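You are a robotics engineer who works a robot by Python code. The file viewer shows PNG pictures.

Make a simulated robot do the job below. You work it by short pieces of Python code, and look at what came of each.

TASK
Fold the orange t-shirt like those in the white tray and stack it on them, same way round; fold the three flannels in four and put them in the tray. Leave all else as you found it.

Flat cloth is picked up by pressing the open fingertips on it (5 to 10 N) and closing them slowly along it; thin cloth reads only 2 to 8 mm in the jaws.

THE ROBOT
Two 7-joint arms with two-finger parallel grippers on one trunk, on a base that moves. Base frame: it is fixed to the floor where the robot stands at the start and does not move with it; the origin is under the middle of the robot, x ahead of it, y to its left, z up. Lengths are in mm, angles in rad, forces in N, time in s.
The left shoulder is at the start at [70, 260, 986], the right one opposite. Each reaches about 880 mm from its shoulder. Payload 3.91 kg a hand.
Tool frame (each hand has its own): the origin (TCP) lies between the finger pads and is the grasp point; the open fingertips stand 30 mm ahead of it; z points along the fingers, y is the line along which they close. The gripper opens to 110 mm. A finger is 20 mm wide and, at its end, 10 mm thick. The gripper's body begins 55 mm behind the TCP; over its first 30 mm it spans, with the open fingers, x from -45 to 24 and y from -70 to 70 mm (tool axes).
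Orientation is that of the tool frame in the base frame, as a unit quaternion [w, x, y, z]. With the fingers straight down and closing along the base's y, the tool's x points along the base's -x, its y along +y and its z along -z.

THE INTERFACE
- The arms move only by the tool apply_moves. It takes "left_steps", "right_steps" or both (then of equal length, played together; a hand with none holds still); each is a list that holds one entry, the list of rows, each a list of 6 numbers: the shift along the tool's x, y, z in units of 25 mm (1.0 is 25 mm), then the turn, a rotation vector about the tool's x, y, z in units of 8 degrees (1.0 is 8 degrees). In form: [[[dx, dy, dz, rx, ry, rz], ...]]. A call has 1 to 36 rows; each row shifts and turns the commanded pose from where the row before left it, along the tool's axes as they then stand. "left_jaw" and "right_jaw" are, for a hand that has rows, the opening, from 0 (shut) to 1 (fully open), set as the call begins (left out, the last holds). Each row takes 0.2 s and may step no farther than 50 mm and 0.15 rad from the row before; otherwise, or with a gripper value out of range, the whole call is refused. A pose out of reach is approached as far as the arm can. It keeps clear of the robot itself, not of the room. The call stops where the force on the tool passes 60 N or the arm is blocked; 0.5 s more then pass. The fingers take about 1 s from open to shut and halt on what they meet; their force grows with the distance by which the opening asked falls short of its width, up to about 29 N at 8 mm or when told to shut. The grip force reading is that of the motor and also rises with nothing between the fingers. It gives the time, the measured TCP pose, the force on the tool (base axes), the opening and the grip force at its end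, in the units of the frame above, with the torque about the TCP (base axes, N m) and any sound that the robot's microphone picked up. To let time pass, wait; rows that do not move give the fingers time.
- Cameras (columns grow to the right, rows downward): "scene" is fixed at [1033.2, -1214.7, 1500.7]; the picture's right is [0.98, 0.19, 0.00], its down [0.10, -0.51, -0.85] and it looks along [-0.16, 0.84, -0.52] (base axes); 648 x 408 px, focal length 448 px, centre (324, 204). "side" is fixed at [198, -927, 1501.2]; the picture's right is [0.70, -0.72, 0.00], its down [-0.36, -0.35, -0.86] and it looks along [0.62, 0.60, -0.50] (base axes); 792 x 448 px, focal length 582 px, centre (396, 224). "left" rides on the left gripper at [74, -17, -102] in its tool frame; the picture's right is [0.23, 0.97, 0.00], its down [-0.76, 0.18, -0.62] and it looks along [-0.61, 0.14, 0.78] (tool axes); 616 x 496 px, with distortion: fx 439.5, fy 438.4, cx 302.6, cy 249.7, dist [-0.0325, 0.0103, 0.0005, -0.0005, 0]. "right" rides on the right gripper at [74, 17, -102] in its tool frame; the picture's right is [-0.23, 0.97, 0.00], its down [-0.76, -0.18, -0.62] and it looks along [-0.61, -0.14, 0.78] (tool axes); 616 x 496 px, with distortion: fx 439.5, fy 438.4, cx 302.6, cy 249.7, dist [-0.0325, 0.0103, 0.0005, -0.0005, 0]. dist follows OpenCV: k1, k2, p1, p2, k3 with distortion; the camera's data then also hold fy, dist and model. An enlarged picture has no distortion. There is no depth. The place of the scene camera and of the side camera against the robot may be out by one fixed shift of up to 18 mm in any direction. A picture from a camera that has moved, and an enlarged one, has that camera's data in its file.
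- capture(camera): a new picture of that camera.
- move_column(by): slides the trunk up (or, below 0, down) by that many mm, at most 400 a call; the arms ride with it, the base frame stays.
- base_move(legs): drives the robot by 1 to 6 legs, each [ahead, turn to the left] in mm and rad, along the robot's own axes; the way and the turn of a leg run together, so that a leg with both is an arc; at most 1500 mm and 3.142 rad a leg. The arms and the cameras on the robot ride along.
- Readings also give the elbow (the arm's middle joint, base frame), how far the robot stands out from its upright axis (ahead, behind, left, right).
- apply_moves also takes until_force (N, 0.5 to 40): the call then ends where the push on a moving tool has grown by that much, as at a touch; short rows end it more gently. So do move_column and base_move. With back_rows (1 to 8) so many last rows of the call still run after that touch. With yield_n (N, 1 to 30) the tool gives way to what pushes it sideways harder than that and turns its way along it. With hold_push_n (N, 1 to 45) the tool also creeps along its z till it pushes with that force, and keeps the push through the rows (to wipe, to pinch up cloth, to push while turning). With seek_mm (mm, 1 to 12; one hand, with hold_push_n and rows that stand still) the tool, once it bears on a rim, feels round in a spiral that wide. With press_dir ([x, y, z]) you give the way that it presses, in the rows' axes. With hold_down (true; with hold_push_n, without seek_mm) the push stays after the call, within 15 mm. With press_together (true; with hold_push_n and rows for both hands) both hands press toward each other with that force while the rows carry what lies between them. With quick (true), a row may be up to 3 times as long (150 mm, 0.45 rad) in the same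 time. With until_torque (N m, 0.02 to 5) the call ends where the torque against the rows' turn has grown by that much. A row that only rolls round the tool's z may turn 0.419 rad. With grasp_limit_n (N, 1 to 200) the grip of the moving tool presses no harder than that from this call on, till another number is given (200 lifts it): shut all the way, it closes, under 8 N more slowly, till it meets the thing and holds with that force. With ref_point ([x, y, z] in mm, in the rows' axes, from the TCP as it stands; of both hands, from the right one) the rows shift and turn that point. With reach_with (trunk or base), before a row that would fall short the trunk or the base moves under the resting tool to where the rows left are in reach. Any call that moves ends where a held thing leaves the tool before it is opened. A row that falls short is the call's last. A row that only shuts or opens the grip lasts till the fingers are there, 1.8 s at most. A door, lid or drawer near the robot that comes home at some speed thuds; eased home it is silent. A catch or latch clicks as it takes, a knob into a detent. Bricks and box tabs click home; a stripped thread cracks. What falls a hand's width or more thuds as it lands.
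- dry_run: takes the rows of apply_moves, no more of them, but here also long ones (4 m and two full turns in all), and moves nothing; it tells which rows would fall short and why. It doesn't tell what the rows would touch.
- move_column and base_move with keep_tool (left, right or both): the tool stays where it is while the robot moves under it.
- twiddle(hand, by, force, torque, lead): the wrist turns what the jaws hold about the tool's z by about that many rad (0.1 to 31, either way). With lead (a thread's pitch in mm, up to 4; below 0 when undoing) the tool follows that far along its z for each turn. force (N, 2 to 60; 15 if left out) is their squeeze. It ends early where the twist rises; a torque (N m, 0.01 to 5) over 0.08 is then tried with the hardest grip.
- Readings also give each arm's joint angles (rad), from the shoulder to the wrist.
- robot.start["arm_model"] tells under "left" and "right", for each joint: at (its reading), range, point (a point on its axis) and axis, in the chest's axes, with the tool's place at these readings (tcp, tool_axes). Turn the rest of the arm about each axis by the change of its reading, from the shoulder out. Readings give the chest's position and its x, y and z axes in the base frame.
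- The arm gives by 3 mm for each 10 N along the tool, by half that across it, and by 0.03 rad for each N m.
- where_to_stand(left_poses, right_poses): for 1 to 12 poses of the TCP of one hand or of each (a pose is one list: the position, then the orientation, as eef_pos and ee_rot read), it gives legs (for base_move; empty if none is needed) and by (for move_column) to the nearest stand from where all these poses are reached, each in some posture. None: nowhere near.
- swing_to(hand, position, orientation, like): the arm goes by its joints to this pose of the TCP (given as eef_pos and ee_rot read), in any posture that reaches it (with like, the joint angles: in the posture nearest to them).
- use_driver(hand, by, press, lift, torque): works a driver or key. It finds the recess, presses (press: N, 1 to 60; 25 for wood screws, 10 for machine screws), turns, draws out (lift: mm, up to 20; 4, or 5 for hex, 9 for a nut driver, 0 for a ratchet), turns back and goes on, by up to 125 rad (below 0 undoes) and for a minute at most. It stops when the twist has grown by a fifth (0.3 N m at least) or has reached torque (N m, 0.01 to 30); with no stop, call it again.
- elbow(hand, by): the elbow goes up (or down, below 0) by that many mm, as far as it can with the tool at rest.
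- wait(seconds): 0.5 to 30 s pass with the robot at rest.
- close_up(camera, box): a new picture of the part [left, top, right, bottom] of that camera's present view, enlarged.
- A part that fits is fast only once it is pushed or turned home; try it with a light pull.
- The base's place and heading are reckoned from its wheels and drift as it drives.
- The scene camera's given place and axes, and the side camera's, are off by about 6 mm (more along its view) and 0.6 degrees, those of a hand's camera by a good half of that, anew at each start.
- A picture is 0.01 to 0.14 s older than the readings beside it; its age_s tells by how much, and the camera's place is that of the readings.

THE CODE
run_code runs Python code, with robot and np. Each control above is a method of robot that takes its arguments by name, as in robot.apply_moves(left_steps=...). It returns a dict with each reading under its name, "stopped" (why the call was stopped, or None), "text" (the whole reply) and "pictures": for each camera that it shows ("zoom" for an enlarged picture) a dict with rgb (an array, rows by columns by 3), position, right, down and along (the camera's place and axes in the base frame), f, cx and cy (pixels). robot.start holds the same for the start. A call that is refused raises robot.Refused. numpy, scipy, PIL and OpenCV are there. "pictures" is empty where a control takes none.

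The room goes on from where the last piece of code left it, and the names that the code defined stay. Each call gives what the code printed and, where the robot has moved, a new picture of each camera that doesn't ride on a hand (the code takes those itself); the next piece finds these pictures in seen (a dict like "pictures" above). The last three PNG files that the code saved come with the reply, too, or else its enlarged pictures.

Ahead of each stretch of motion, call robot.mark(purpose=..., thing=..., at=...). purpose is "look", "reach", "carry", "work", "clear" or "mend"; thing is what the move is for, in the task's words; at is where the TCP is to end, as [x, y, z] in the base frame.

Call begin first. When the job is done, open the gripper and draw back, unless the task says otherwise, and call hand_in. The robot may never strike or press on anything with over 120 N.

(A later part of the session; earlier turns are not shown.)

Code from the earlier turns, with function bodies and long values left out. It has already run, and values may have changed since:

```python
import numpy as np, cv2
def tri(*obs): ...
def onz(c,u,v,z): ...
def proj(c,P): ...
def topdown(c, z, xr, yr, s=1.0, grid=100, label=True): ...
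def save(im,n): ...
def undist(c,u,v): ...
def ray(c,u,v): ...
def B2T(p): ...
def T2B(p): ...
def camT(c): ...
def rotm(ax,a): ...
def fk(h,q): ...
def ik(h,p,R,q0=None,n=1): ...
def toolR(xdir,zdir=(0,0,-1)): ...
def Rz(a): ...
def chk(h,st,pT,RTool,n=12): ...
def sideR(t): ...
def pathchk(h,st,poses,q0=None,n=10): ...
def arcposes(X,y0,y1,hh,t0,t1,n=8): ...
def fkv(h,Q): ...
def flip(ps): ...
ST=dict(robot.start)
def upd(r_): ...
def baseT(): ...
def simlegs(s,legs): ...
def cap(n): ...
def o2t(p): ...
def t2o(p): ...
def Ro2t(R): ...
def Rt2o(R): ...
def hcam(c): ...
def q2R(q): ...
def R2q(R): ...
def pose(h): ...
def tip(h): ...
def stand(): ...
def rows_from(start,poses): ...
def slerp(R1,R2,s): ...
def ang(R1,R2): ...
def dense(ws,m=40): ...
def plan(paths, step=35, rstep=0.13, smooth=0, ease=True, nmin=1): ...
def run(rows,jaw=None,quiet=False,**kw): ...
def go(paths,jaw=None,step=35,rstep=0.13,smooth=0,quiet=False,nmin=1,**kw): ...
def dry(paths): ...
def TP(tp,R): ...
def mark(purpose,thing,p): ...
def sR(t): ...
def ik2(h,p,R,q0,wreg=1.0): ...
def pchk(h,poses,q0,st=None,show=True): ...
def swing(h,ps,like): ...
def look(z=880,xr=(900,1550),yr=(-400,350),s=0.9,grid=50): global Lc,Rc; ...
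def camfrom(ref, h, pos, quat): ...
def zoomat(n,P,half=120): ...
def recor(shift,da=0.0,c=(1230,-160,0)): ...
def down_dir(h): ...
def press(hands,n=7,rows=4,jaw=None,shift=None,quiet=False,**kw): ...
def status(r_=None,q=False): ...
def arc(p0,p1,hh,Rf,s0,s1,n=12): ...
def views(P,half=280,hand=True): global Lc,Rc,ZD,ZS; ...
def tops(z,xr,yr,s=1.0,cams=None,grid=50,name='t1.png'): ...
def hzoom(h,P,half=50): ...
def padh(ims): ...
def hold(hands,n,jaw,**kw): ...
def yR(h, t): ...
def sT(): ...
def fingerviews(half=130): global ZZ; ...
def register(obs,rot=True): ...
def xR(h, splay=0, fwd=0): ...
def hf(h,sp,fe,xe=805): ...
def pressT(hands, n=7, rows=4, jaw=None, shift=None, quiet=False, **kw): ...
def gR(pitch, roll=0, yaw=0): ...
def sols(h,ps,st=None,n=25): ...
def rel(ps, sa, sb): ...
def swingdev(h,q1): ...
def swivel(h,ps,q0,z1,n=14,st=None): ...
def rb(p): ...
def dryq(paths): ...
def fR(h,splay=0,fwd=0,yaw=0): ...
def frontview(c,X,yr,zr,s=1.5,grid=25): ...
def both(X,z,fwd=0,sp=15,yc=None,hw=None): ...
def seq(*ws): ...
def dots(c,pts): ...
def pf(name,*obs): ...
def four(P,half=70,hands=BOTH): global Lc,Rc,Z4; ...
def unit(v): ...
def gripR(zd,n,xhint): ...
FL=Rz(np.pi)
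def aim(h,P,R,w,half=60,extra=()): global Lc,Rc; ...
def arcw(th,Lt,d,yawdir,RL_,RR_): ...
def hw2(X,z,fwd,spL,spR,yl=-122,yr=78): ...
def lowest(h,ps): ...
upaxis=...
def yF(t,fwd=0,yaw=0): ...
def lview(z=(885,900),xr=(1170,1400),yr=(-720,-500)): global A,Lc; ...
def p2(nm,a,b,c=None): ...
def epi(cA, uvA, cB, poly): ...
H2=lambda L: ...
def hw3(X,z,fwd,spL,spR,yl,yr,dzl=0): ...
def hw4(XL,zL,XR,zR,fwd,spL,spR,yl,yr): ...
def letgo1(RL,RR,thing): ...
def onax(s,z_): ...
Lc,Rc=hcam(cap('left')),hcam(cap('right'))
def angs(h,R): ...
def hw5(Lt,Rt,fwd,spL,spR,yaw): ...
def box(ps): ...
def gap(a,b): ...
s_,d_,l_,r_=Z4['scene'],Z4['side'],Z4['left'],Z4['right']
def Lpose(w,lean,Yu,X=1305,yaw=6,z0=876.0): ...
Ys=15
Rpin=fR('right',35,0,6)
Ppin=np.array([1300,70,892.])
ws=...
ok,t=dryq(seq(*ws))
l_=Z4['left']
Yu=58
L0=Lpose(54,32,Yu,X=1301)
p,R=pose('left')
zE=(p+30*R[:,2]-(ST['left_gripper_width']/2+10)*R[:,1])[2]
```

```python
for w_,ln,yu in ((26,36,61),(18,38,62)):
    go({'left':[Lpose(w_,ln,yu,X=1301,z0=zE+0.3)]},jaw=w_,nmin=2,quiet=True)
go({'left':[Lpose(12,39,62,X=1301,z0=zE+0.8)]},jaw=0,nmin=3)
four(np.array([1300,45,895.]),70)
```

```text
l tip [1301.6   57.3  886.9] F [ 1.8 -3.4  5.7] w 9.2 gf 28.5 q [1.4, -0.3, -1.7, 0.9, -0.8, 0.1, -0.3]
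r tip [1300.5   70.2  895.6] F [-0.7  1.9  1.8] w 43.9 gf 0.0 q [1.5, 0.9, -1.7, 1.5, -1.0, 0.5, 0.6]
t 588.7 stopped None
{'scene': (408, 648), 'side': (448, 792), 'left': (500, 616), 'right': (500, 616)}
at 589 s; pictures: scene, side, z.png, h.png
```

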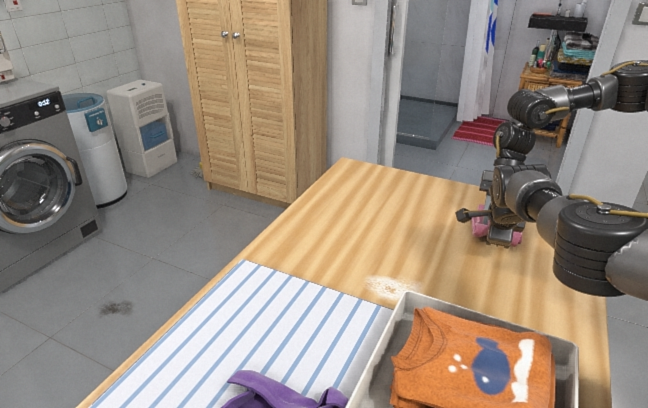

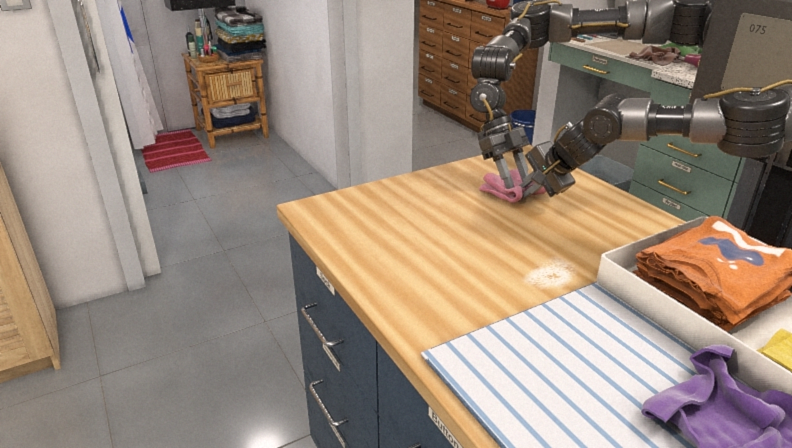

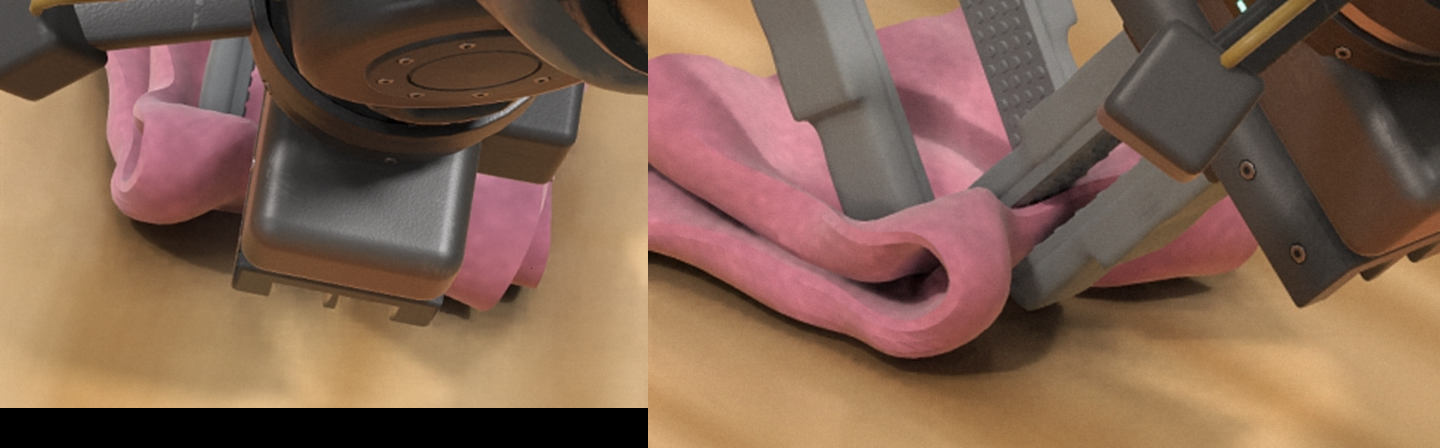

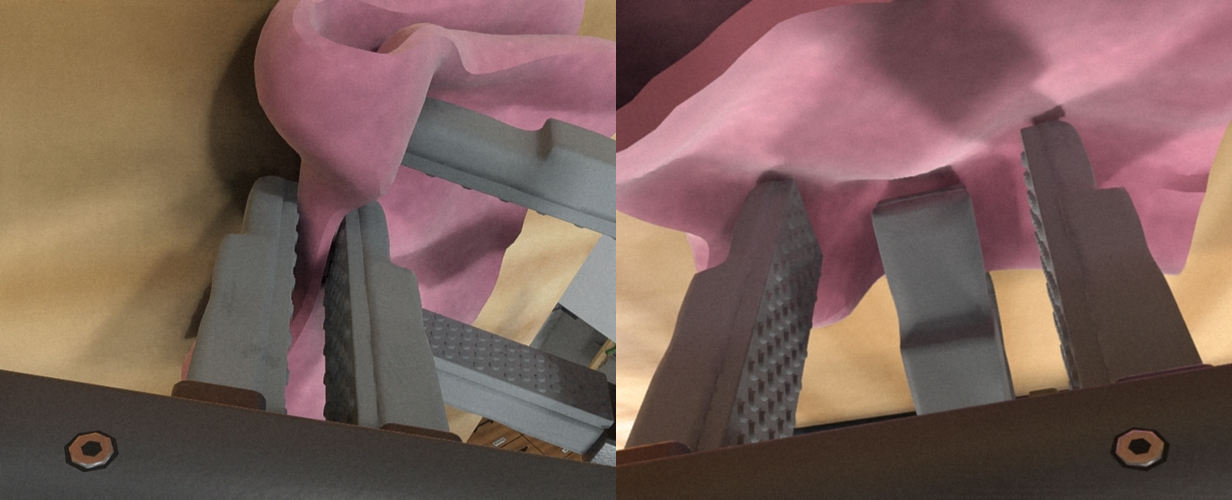

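```python
mark('clear','pink flannel',TP([1315,190,990],Rpin)[0])
tl=tip('left');RLc=pose('left')[1]
ws=[{'left':TP(tl+[0,-2,3],RLc),'right':TP(tip('right')+[0,18,24],Rpin)},
    {'left':TP([1301,48,915],yF(38,0,6)),'right':TP([1305,160,975],Rpin)}]
ws2=[{'left':TP([1301,35,965],yF(33,0,5)),'right':TP([1320,190,1010],fR('right',45,0,0))},
    {'left':TP([1303,-20,1010],yF(24,0,3)),'right':TP([1340,170,1040],fR('right',60,0,-10))},
    {'left':TP([1306,-85,1045],yF(12,0,0)),'right':TP([1350,140,1050],fR('right',72,0,-20))}]
ok,t=dryq(seq(*(ws+ws2)));print(t,[gap(w_['left'],w_['right']) for w_ in ws+ws2])
if ok:
    mark('carry','pink flannel',ws2[-1]['left'][0])
    go(seq(*(ws+ws2)),step=18,rstep=0.1,smooth=3)
    four(np.array([1306,-80,985.]),110)
```

```text
every row is in reach [np.float64(32.0), np.float64(111.0), np.float64(147.0), np.float64(174.0), np.float64(193.0)]
l tip [1306.3  -83.9 1043.4] F [ 0.6 -0.3  0.1] w 8.9 gf 29.2 q [1.9, -0.2, -1.8, 1.1, -1.2, 0.5, -0.2]
r tip [1350.1  140.1 1049.9] F [-0.4  0.5  0.5] w 43.9 gf 0.1 q [1.2, 1.4, -1.4, 1.8, -0.3, 0.7, 1.1]
t 593.0 stopped None
{'scene': (408, 648), 'side': (448, 792), 'left': (500, 616), 'right': (500, 616)}
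at 593 s; pictures: scene, side, z.png, h.png
```

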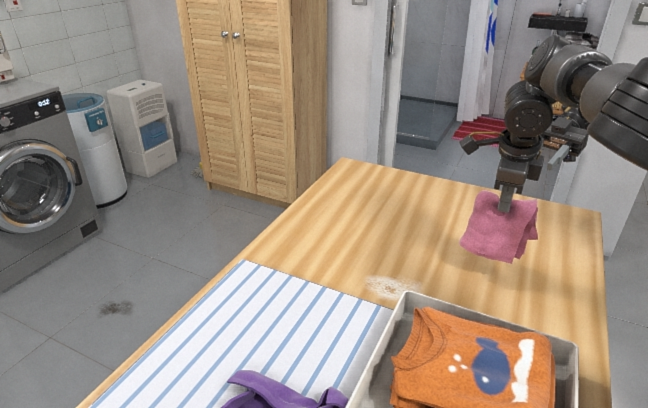

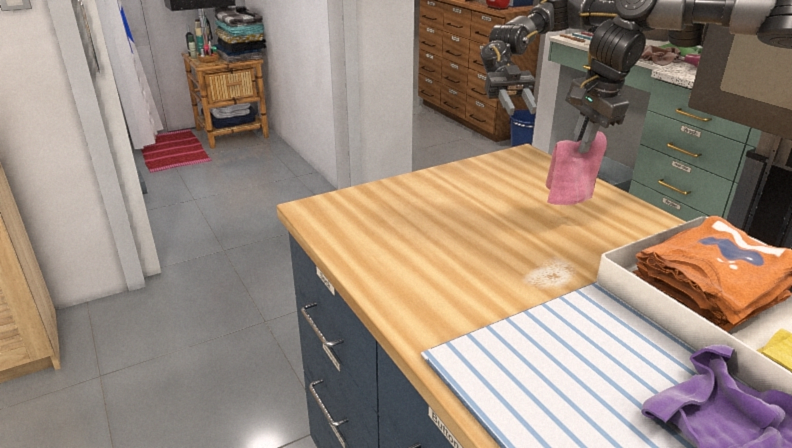

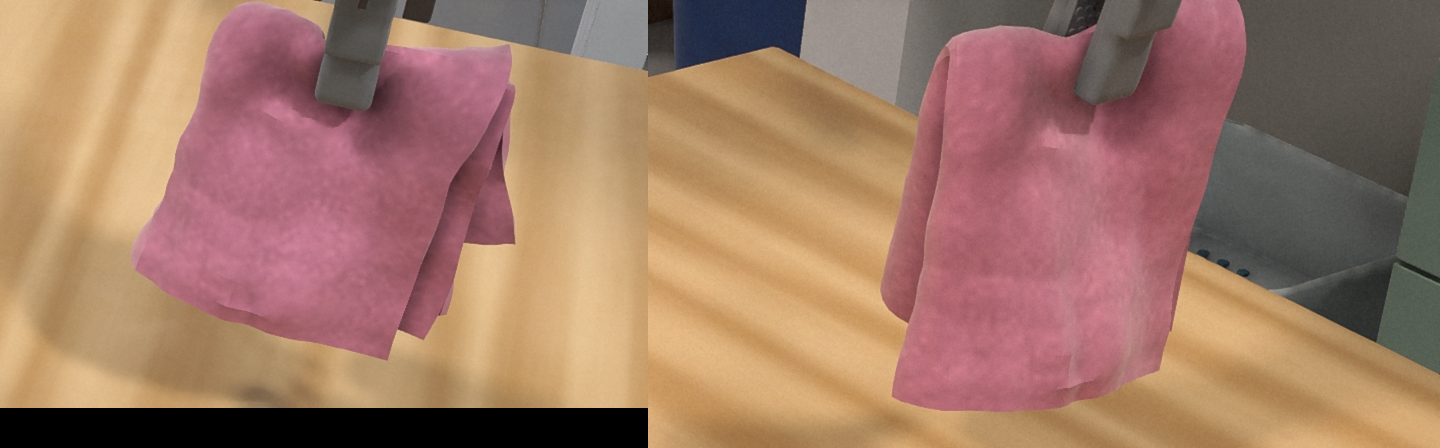

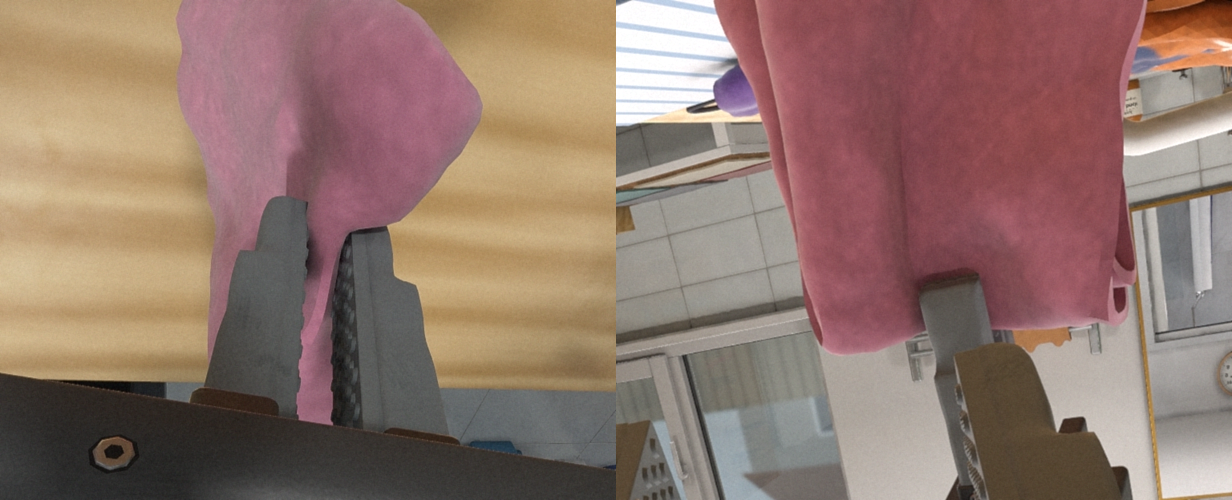

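```python
s_,d_,l_,r_=Z4['scene'],Z4['side'],Z4['left'],Z4['right']
pf('front crease end',(s_,135,268),(d_,892-648,396));pf('front open corner',(s_,388,359),(d_,1160-648,371))
pf('2nd corner',(s_,423,338),(d_,1171-648,330))
pf('back crease end',(s_,145,230),(d_,884-648,300))
for ln,P_ in ((10,[1380,-600,1120]),(35,[1405,-606,1000]),(40,[1385,-606,950]),(42,[1358,-606,912])):
    ps=TP(P_,yF(ln,0,-90));pchk('left',[ps],[1.8,0.5,-1.8,1.6,-1,0.3,-1.5]);B=box(ps);print('   ',B.min(0).round(),B.max(0).round())
```

```text
front crease end [1239.  -87.  936.] [2.0, 2.0]
front open corner [1344. -108.  933.] [3.0, 3.0]
2nd corner [1355. -101.  943.] [2.7, 2.7]
back crease end [1239.  -80.  962.] [9.7, 9.7]
left [1375 -600 1150] 0.0 [ 2.44  0.66 -2.45  1.72 -1.37  0.73 -2.38] elbow [1563 -681 1449]
    [1285. -645. 1117.] [1434. -505. 1280.]
left [1388 -606 1025] 5.5 [ 2.04  0.51 -2.55  1.45 -1.45  0.88 -2.61] elbow [1468 -635 1356]
    [1262. -651.  991.] [1417. -511. 1163.]
left [1366 -606  973] 17.2 [ 1.87  0.45 -2.55  1.27 -1.45  0.89 -2.69] elbow [1441 -613 1306]
    [1235. -651.  940.] [1396. -511. 1110.]
left [1338 -606  934] 29.2 [ 1.75  0.39 -2.55  1.08 -1.45  0.9  -2.76] elbow [1426 -592 1265]
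    [1206. -651.  902.] [1369. -511. 1070.]
at 593 s; pictures: none, as the robot has not moved
```

```python
rng=np.random.default_rng(0);RNG=np.array(robot.start['arm_model']['left']['range'])
def sols(h,ps,n=25):
    out=[]
    for i in range(n):
        q0=rng.uniform(RNG[:,0],RNG[:,1])*0.8
        e,q,el=pchk(h,[ps],q0,show=False)[0]
        if e<1.0: out.append((q.round(2).tolist(),el.round().tolist()))
    return out
for ln,yw in ((40,-90),(30,-90),(22,-90)):
    S_=sols('left',TP([1358,-606,912],yF(ln,0,yw)));print(ln,yw,len(S_))
    for x in S_[:6]: print('  ',x)
    S_=sols('left',TP([1358,-606,912],yF(ln,0,yw)@FL));print(ln,yw,'FL',len(S_))
    for x in S_[:3]: print('  ',x)
```

```text
40 -90 0
40 -90 FL 0
30 -90 6
   ([1.81, 0.44, -2.54, 1.18, -1.34, 0.83, -2.65], [1436.0, -610.0, 1286.0])
   ([1.81, 0.44, -2.54, 1.19, -1.33, 0.83, -2.64], [1436.0, -610.0, 1287.0])
   ([1.79, -0.02, 2.31, 1.25, 1.14, 0.92, -1.15], [1406.0, -478.0, 1288.0])
   ([1.79, -0.02, 2.31, 1.25, 1.14, 0.92, -1.15], [1406.0, -478.0, 1288.0])
   ([1.79, -0.02, 2.32, 1.25, 1.14, 0.92, -1.15], [1406.0, -478.0, 1288.0])
   ([1.81, 0.44, -2.53, 1.18, -1.34, 0.83, -2.65], [1436.0, -610.0, 1286.0])
30 -90 FL 10
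   ([1.8, 0.45, -2.5, 1.17, -1.37, 0.81, 0.48], [1436.0, -612.0, 1283.0])
   ([1.8, 0.45, -2.49, 1.17, -1.39, 0.8, 0.47], [1436.0, -613.0, 1281.0])
   ([1.8, 0.45, -2.5, 1.17, -1.38, 0.81, 0.47], [1436.0, -612.0, 1282.0])
22 -90 7
   ([1.82, -0.11, 2.23, 1.44, 1.08, 0.7, -1.3], [1409.0, -448.0, 1303.0])
   ([1.82, -0.11, 2.23, 1.44, 1.08, 0.7, -1.3], [1409.0, -448.0, 1303.0])
   ([1.85, 0.59, -2.36, 1.38, -1.31, 0.59, -2.5], [1463.0, -658.0, 1296.0])
   ([1.86, 0.59, -2.37, 1.38, -1.3, 0.6, -2.49], [1463.0, -657.0, 1297.0])
   ([1.82, -0.11, 2.23, 1.44, 1.08, 0.7, -1.3], [1409.0, -448.0, 1303.0])
   ([1.82, -0.11, 2.23, 1.44, 1.08, 0.7, -1.3], [1409.0, -448.0, 1303.0])
22 -90 FL 11
   ([1.82, -0.11, 2.23, 1.44, 1.07, 0.7, 1.84], [1409.0, -448.0, 1304.0])
   ([1.86, 0.59, -2.37, 1.39, -1.3, 0.6, 0.65], [1463.0, -658.0, 1297.0])
   ([1.82, -0.11, 2.22, 1.44, 1.08, 0.7, 1.84], [1409.0, -447.0, 1302.0])
at 593 s; pictures: none, as the robot has not moved
```

```python
w=[TP([1320,-170,1125],yF(10)),TP([1360,-320,1150],yF(12)),TP([1390,-500,1150],yF(18)),TP([1398,-588,1115],yF(26))]
pchk('left',w+[TP([1398,-540,1000],yF(32)),TP([1398,-628,910],yF(28))],ST['left_joint angles'])
ok,t=dryq({'left':w});print(t)
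if ok:
    mark('carry','pink flannel',TP([1398,-625,910],yF(28))[0])
    go({'left':w},step=26,smooth=4)
    Lc=hcam(cap('left'));A=zoomat('side',np.array([1330,-545,960.]),170)
    save(padh([Lc['rgb'],A['rgb']]),'h.png')
    save(np.hstack([topdown(Lc,z_,(1200,1500),(-800,-460),2,grid=20) for z_ in (890,942)]),'t1.png')
```

```text
left [1320 -175 1155] 0.0 [ 2.2  -0.02 -1.97  1.44 -1.03  0.68  0.01] elbow [1467 -428 1439]
left [1360 -326 1179] 0.0 [ 2.32  0.4  -2.    1.86 -1.02  0.64 -0.02] elbow [1509 -585 1463]
left [1390 -509 1179] 0.0 [ 2.48  0.85 -2.2   1.96 -1.12  0.71 -0.42] elbow [1602 -731 1427]
left [1398 -601 1142] 0.0 [ 2.44  1.09 -2.26  1.84 -1.24  0.73 -0.78] elbow [1641 -787 1365]
left [1398 -556 1025] 0.0 [ 2.04  1.16 -2.12  1.95 -0.98  0.52 -0.69] elbow [1620 -800 1291]
left [1398 -642  936] 0.0 [ 1.82  1.22 -2.12  1.72 -1.01  0.47 -1.03] elbow [1627 -809 1251]
every row is in reach
l tip [1397.4 -588.5 1115.5] F [ 0.7 -0.7 -0.3] w 8.9 gf 29.1 q [2.4, 1.1, -2.2, 1.8, -1.3, 0.7, -0.8]
r tip [1349.6  140.2 1049.4] F [-0.1  0.2  0.5] w 43.9 gf 0.0 q [1.2, 1.4, -1.4, 1.8, -0.3, 0.7, 1.1]
t 599.2 stopped None
at 599 s; pictures: scene, side, h.png, t1.png
```

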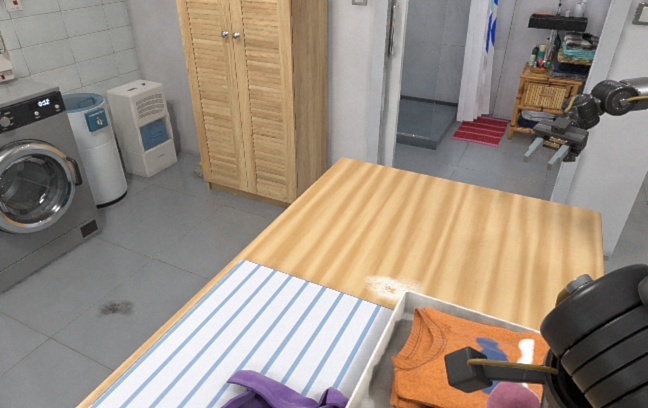

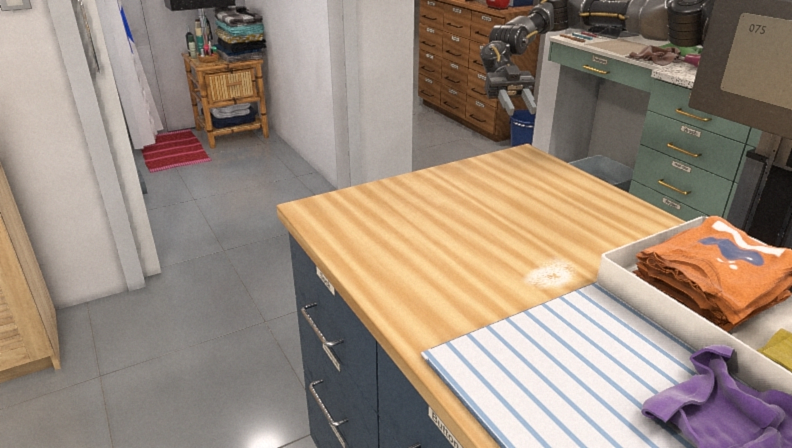

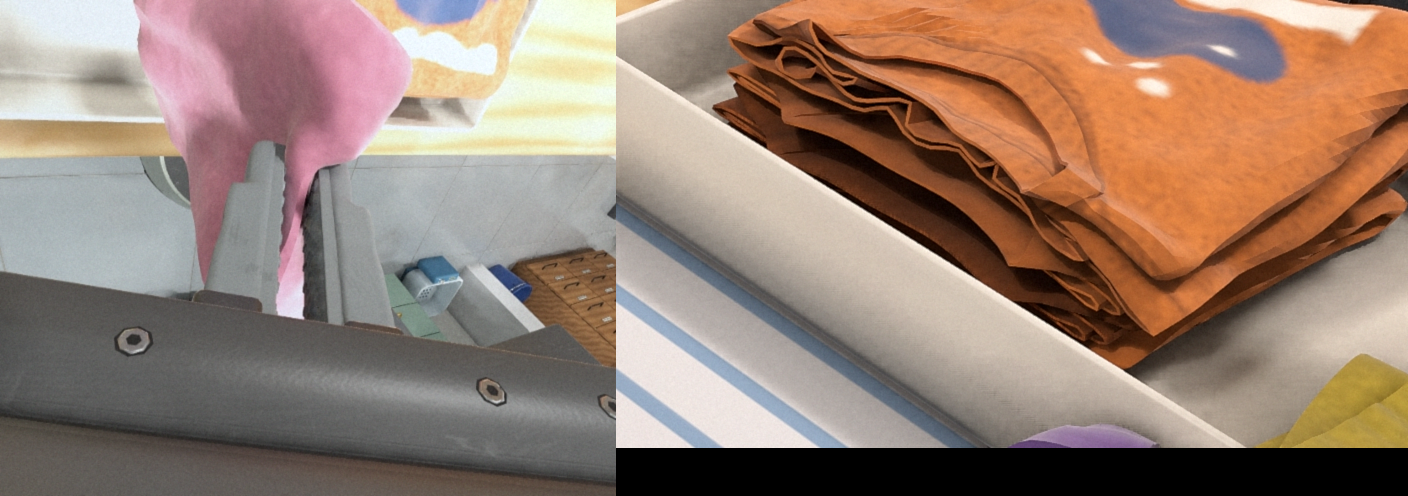

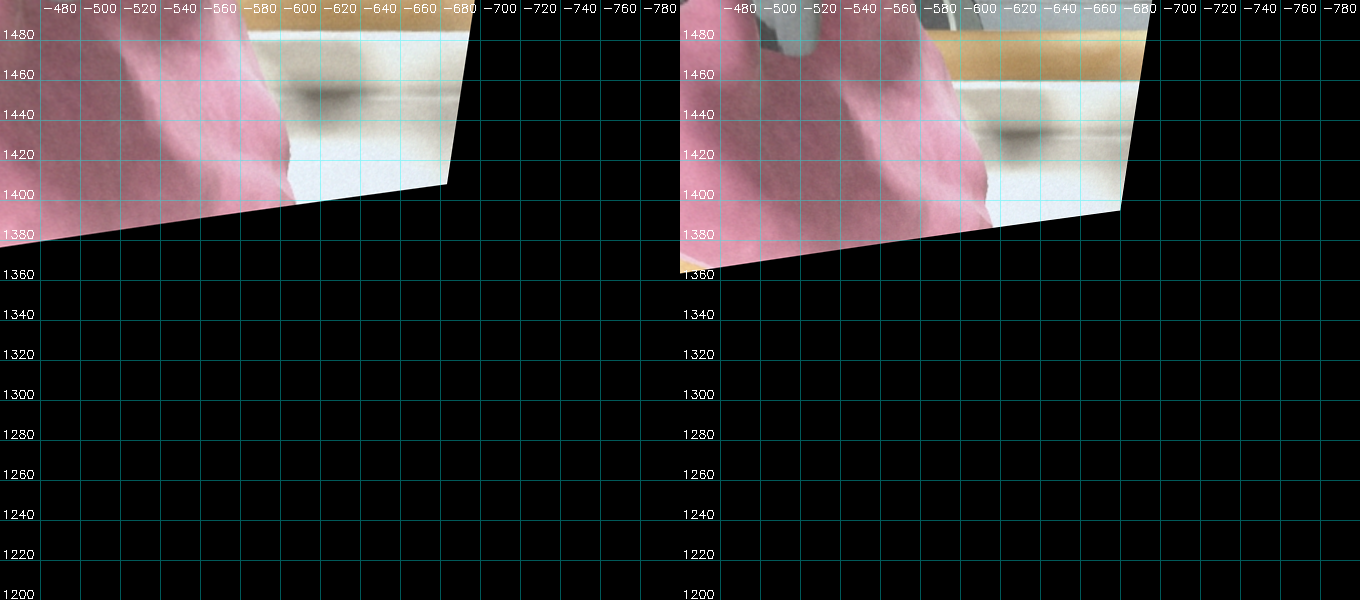

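```python
print(onz(Lc,140,30,1005).round(),onz(Lc,165,125,1005).round())
w=[TP([1395,-582,1065],yF(30)),TP([1395,-552,1018],yF(34)),TP([1395,-540,1000],yF(36))]
ok,t=dryq({'left':w});print(t)
def lv(P=(1370,-545,940.),half=130):
    global Lc,A,Rc
    Lc=hcam(cap('left'));A=zoomat('side',np.array(P),half)
    save(padh([Lc['rgb'],A['rgb']]),'h.png')
if ok:
    go({'left':w},step=14,smooth=3)
    lv()
    Rc=hcam(cap('right'));save(Rc['rgb'],'t1.png')
```

```text
[1385. -623. 1005.] [1431. -610. 1005.]
every row is in reach
l tip [1394.3 -539.5 1001.3] F [ 1.1 -0.3  0.1] w 8.6 gf 29.4 q [2.0, 1.2, -2.1, 1.9, -0.9, 0.6, -0.7]
r tip [1349.7  140.2 1049.4] F [-0.3  0.   0.6] w 43.9 gf 0.1 q [1.2, 1.4, -1.4, 1.8, -0.3, 0.7, 1.1]
t 602.4 stopped None
at 603 s; pictures: scene, side, h.png, t1.png
```

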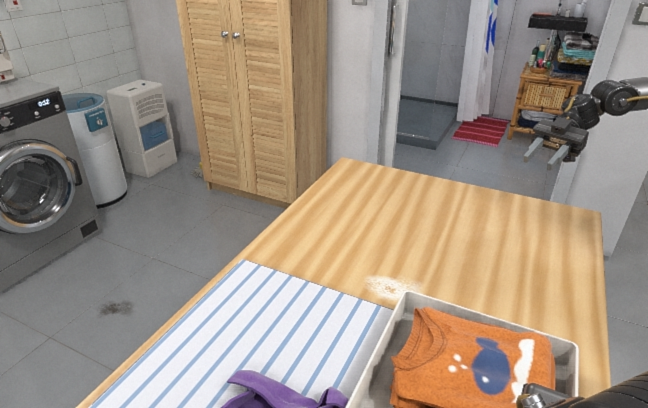

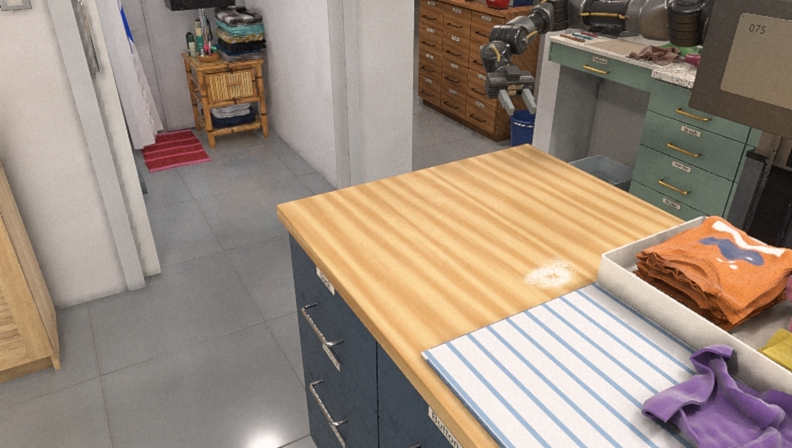

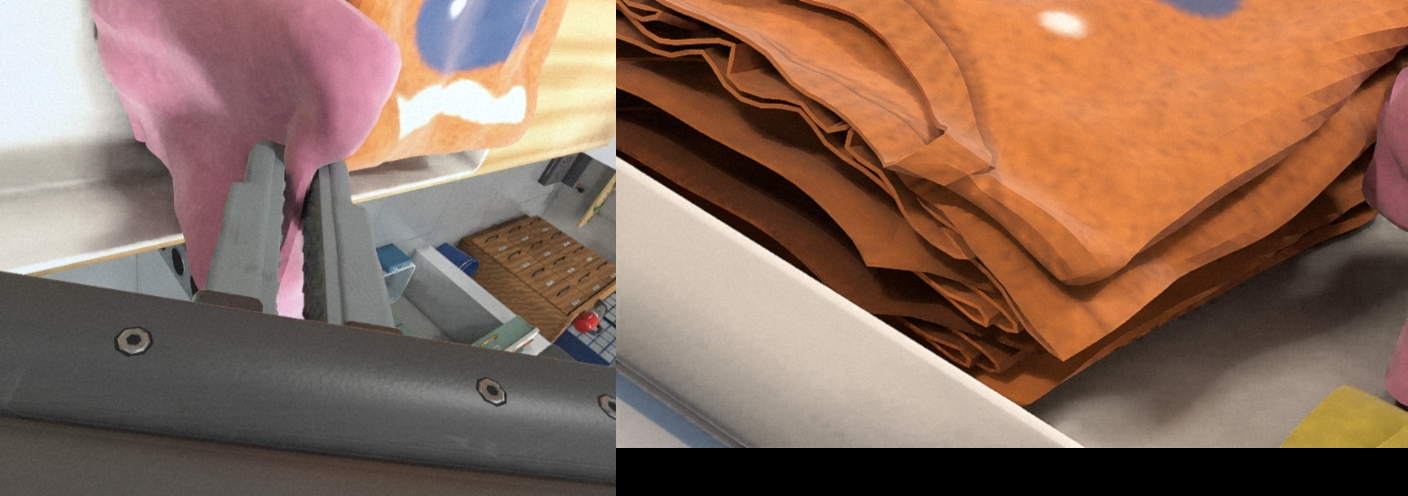

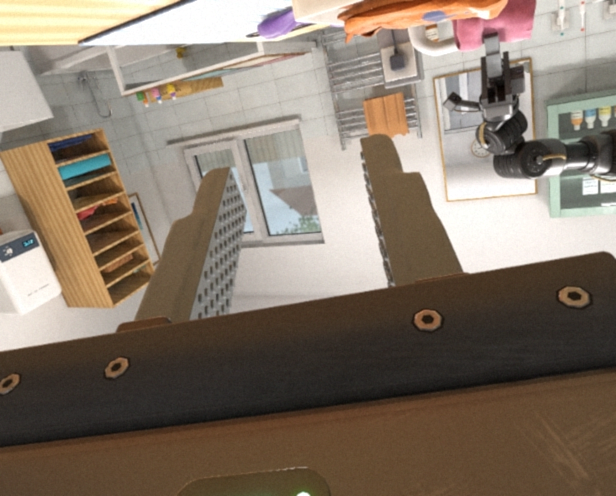

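```python
for z in (882,890,900):
    print(z,onz(Lc,97,33,z).round(),onz(Lc,135,139,z).round(),onz(Lc,118,90,z).round())
print(onz(A,1392-616,402,885).round(),onz(A,1385-616,365,900).round(),onz(A,1365-616,190,915).round(),onz(A,1400-616,230,905).round())
print('shirt low edge',[onz(A,u-616,v,882).round() for u,v in ((1035,400),(1200,303),(1370,222))])
print('shirt top edge',[onz(A,u-616,v,965).round() for u,v in ((1100,280),(1250,150),(1400,45))])
print('yellow',onz(A,1345-616,386,890).round())
c=hzoom('left',np.array([1400,-570,900.]),70);save(c['rgb'],'h.png')
```

```text
882 [1383. -571.  882.] [1436. -555.  882.] [1409. -563.  882.]
890 [1381. -573.  890.] [1431. -557.  890.] [1406. -565.  890.]
900 [1378. -576.  900.] [1426. -561.  900.] [1401. -568.  900.]
[1342. -538.  885.] [1333. -536.  900.] [1382. -498.  915.] [1388. -508.  905.]
shirt low edge [array([1263., -487.,  882.]), array([1342., -485.,  882.]), array([1421., -488.,  882.])]
shirt top edge [array([1208., -515.,  965.]), array([1293., -502.,  965.]), array([1375., -495.,  965.])]
yellow [1330. -530.  890.]
at 603 s; pictures: h.png
```

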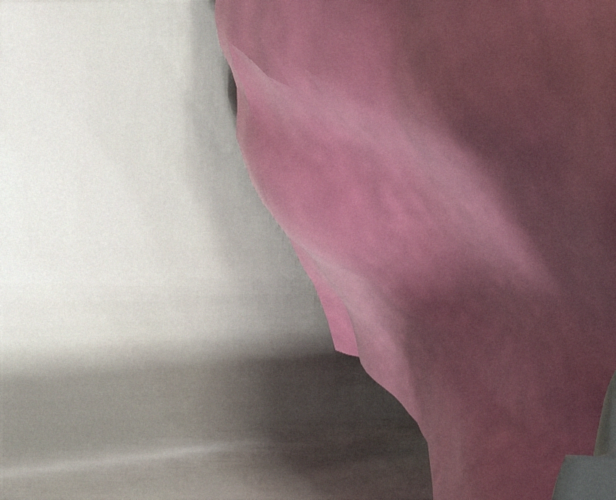

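```python
w=[TP([1394,-528,1010],yF(44)),TP([1394,-512,1004],yF(52))]
print([box(w_).min(0).round() for w_ in w])
ok,t=dryq({'left':w});print(t)
if ok:
    go({'left':w},step=12,rstep=0.1,smooth=2)
    lv(half=150)
```

```text
[array([1299., -683., 1000.]), array([1299., -673.,  992.])]
every row is in reach
l tip [1393.7 -512.2 1004. ] F [ 1.7 -0.2  0.7] w 8.6 gf 28.9 q [1.9, 1.2, -2.1, 1.9, -0.7, 0.7, -0.7]
r tip [1349.7  139.8 1049.6] F [-0.4  0.1  0.7] w 43.9 gf 0.1 q [1.2, 1.4, -1.4, 1.8, -0.3, 0.7, 1.1]
t 603.7 stopped None
at 604 s; pictures: scene, side, h.png
```

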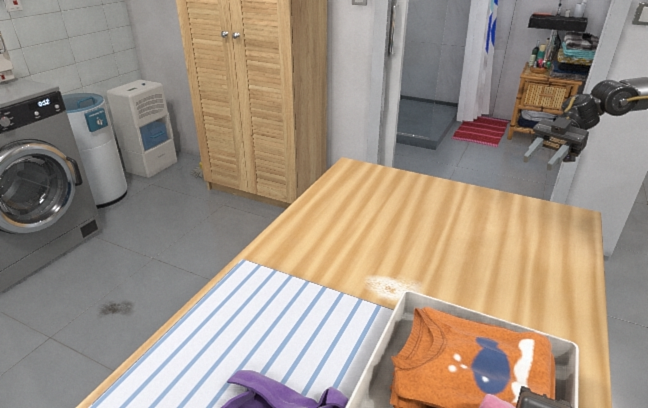

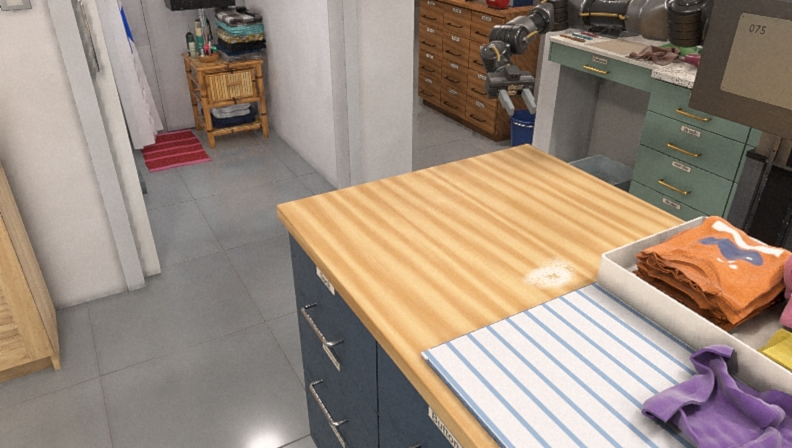

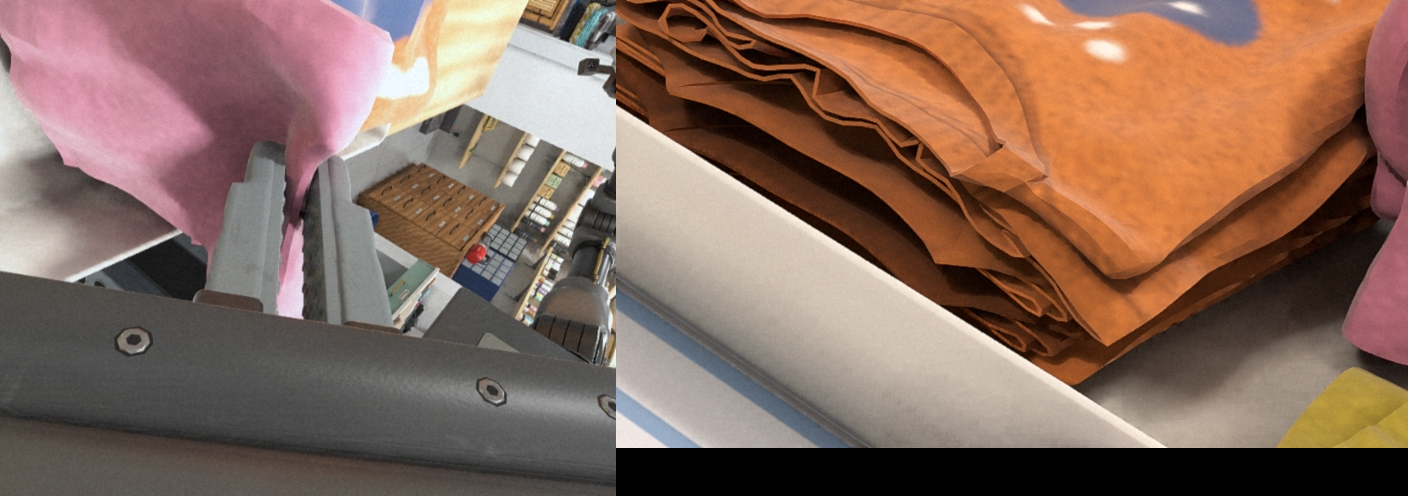

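```python
for z in (882,890):
    print(z,onz(Lc,12,60,z).round(),onz(Lc,66,164,z).round(),onz(Lc,35,110,z).round(),onz(Lc,0,20,z).round(),'side',onz(A,1345-616,335,z).round(),onz(A,1405-616,360,z).round())
```

```text
882 [1392. -547.  882.] [1443. -530.  882.] [1414. -541.  882.] [1377. -549.  882.] side [1356. -516.  882.] [1360. -532.  882.]
890 [1389. -550.  890.] [1438. -534.  890.] [1410. -545.  890.] [1375. -552.  890.] side [1344. -520.  890.] [1348. -536.  890.]
at 604 s; pictures: none, as the robot has not moved
```

```python
w=[TP([1394,-532,997],yF(50)),TP([1394,-562,988],yF(46)),TP([1395,-596,966],yF(39)),TP([1396,-620,938],yF(31))]
w2=[TP([1396,-634,914],yF(25))]
print([box(w_).min(0).round() for w_ in w+w2])
ok,t=dryq({'left':w+w2});print(t)
if ok:
    go({'left':w},step=12,rstep=0.1,smooth=3,quiet=True)
    go({'left':w2},step=5,until_force=5)
    lv(half=150)
    Rc=hcam(cap('right'));c=hzoom('right',np.array([1380,-720,1000.]),200);save(c['rgb'][::-1,::-1],'t1.png')
```

```text
[array([1299., -692.,  986.]), array([1299., -719.,  977.]), array([1300., -745.,  957.]), array([1301., -757.,  930.]), array([1301., -761.,  908.])]
every row is in reach
l tip [1395.9 -633.3  914.1] F [ 1.2 -0.1  0. ] w 8.2 gf 28.0 q [1.9, 1.2, -2.1, 1.7, -1.0, 0.4, -1.0]
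r tip [1349.7  140.1 1049.4] F [-0.2  0.   0.4] w 43.9 gf 0.0 q [1.2, 1.4, -1.4, 1.8, -0.3, 0.7, 1.1]
t 608.4 stopped None
at 608 s; pictures: scene, side, h.png, t1.png
```

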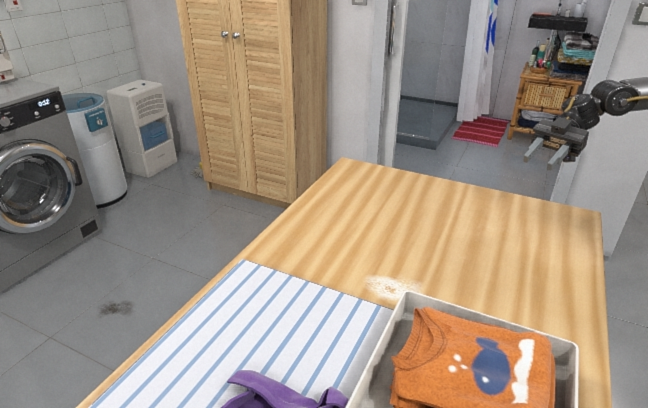

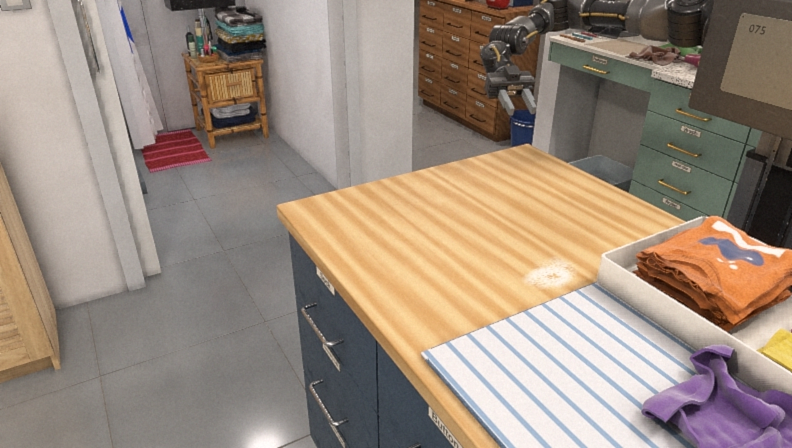

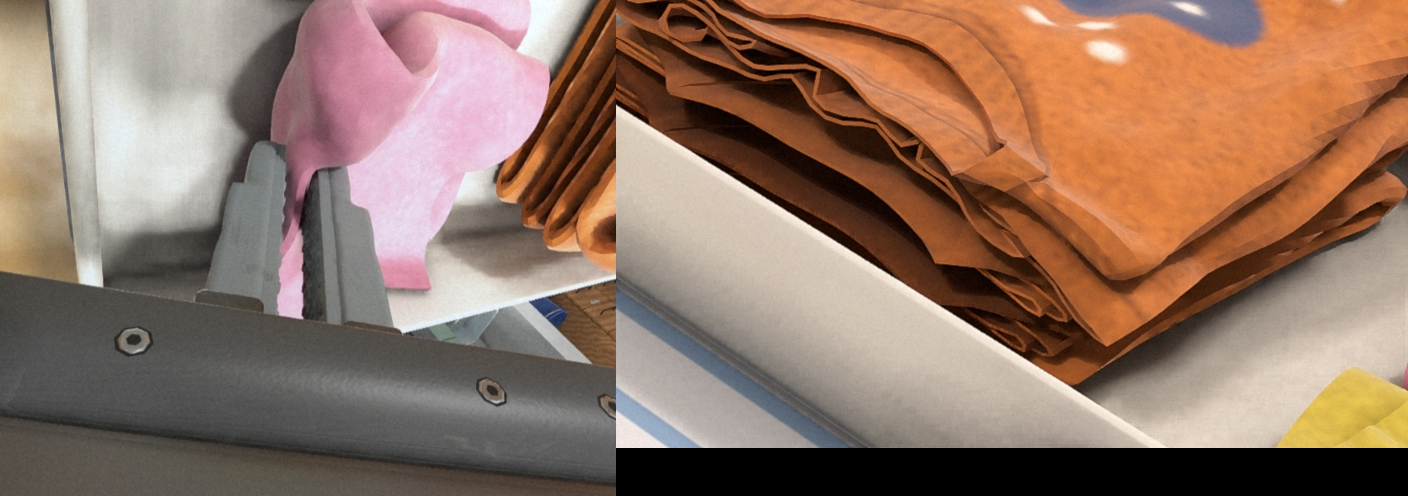

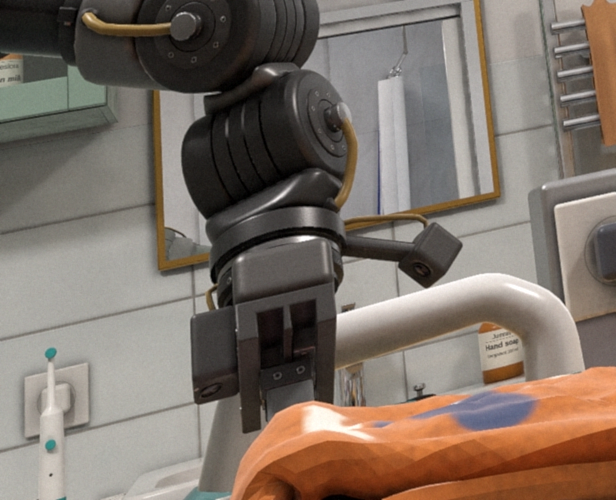

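```python
print([onz(Lc,u,v,z).round() for u,v,z in ((549,90,905),(530,10,895),(465,175,895),(428,288,915),(432,240,897))])
RL=yF(27)
go({'left':[TP([1388,-638,903],RL)]},step=4,until_force=5)
t_=tip('left')
mark('clear','pink flannel',TP([1370,-640,1010],yF(20))[0])
go({'left':[TP(t_+8*upaxis(RL),RL)]},jaw=30,nmin=2,quiet=True)
t_=tip('left')
w=[TP(t_+[0,-17,17],yF(22)),TP(t_+[-3,-22,50],yF(18)),TP([1350,-635,1020],yF(14))]
print([box(w_).min(0).round() for w_ in w])
ok,t=dryq({'left':w});print(t)
if ok:
    go({'left':w},step=12,smooth=2)
    lv(half=150)
    save(np.hstack([topdown(Lc,z_,(1280,1500),(-740,-460),2.5,grid=20) for z_ in (885,905)]),'t1.png')
```

```text
[array([1359., -519.,  905.]), array([1333., -541.,  895.]), array([1407., -530.,  895.]), array([1464., -541.,  915.]), array([1447., -533.,  897.])]
l tip [1388.4 -637.4  904.4] F [ 2.5 -1.1  4.2] w 8.2 gf 28.6 q [1.8, 1.2, -2.2, 1.7, -1.0, 0.5, -1.1]
r tip [1350.   140.2 1049.4] F [-0.3  0.   0.4] w 43.9 gf 0.1 q [1.2, 1.4, -1.4, 1.8, -0.3, 0.7, 1.1]
t 609.7 stopped None
[array([1293., -769.,  918.]), array([1290., -766.,  952.]), array([1255., -739., 1016.])]
every row is in reach
l tip [1349.2 -634.8 1019.6] F [ 0.2 -0.5  0.3] w 30.4 gf 0.1 q [2.1, 1.0, -2.1, 1.7, -1.3, 0.5, -0.9]
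r tip [1349.7  140.3 1049.2] F [-0.2  0.1  0.5] w 43.9 gf 0.0 q [1.2, 1.4, -1.4, 1.8, -0.3, 0.7, 1.1]
t 613.3 stopped None
at 613 s; pictures: scene, side, h.png, t1.png
```

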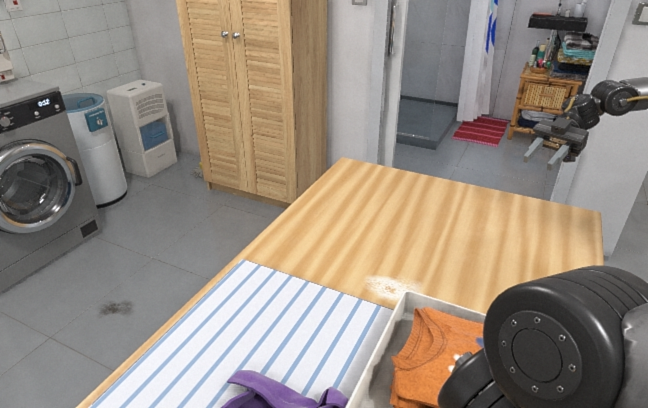

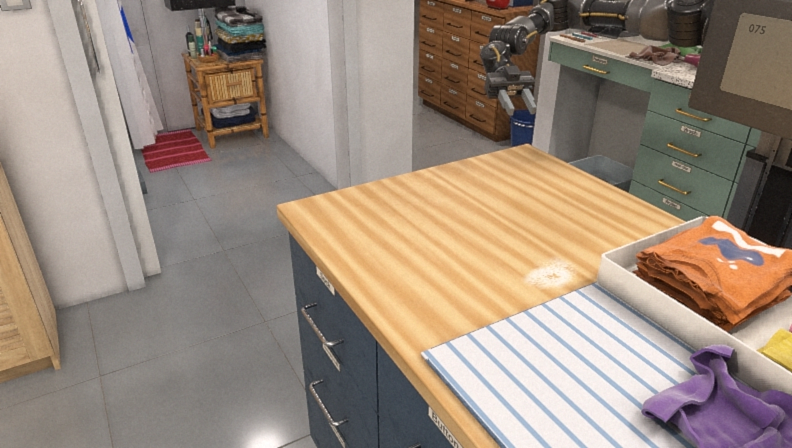

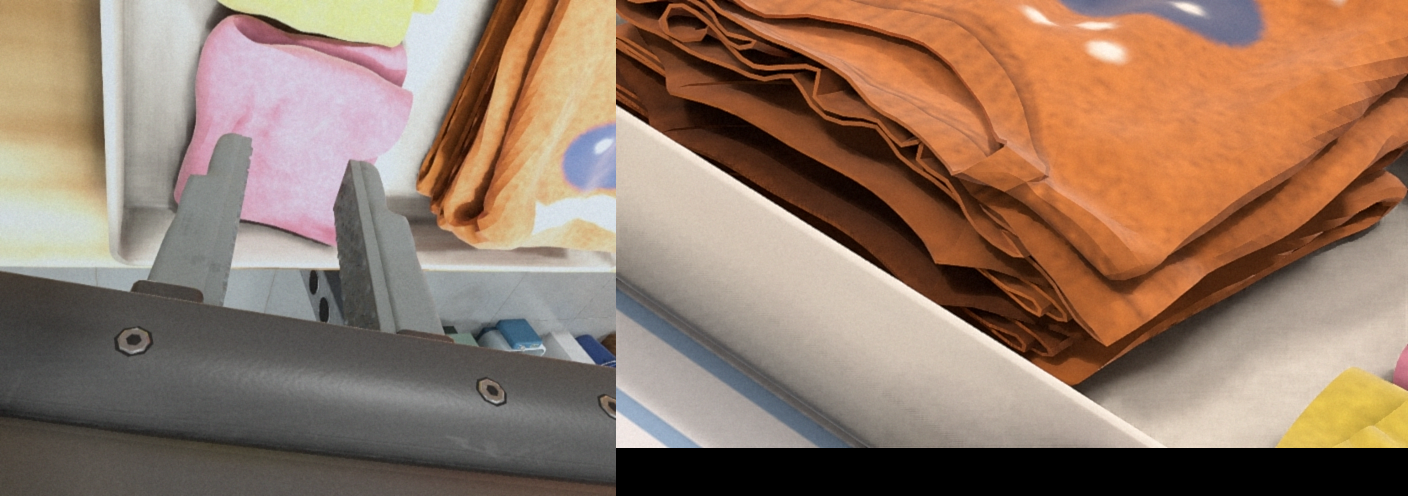

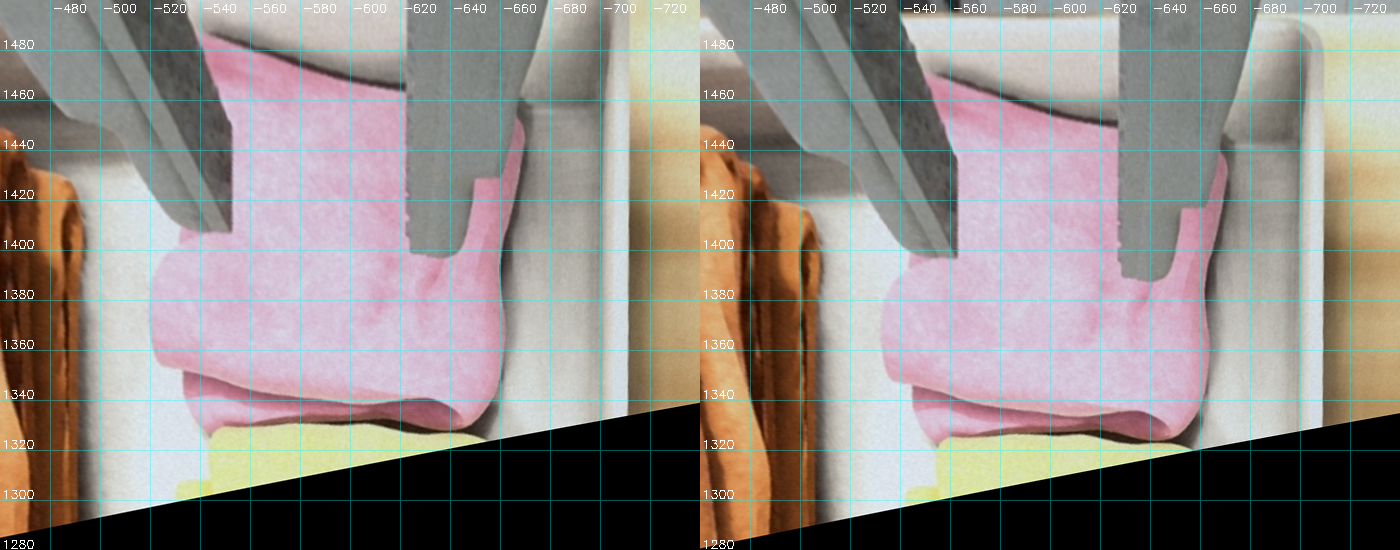

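```python
views(np.array([1085,-610,900.]),140,hand=False)
for P_,R_ in (([1090,-620,1090],yF(5,10)),([1060,-620,1080],yF(5,20)),([1060,-620,1080],yF(5,30))):
    ps=TP(P_,R_);pchk('left',[ps],ST['left_joint angles'])
    cpos=ps[0]+R_@[74,-17,-102];al=R_@[-0.61,0.14,0.78];print('  cam',cpos.round(),'looks at',(cpos+al*(895-cpos[2])/al[2]).round())
```

```text
left [1095 -623 1119] 22.7 [ 1.9   0.28 -2.55  0.43 -1.06  0.95 -1.19] elbow [1425 -553 1322]
  cam [1040. -648. 1231.] looks at [1223. -567.  895.]
left [1070 -623 1108] 6.8 [ 1.84  0.28 -2.55  0.36 -0.88  0.93 -1.1 ] elbow [1419 -551 1301]
  cam [1035. -648. 1227.] looks at [1147. -574.  895.]
left [1075 -623 1106] 0.0 [ 1.9   0.5  -2.12  0.75 -0.94  0.41 -1.17] elbow [1451 -624 1322]
  cam [1061. -648. 1230.] looks at [1111. -577.  895.]
at 613 s; pictures: z.png
```

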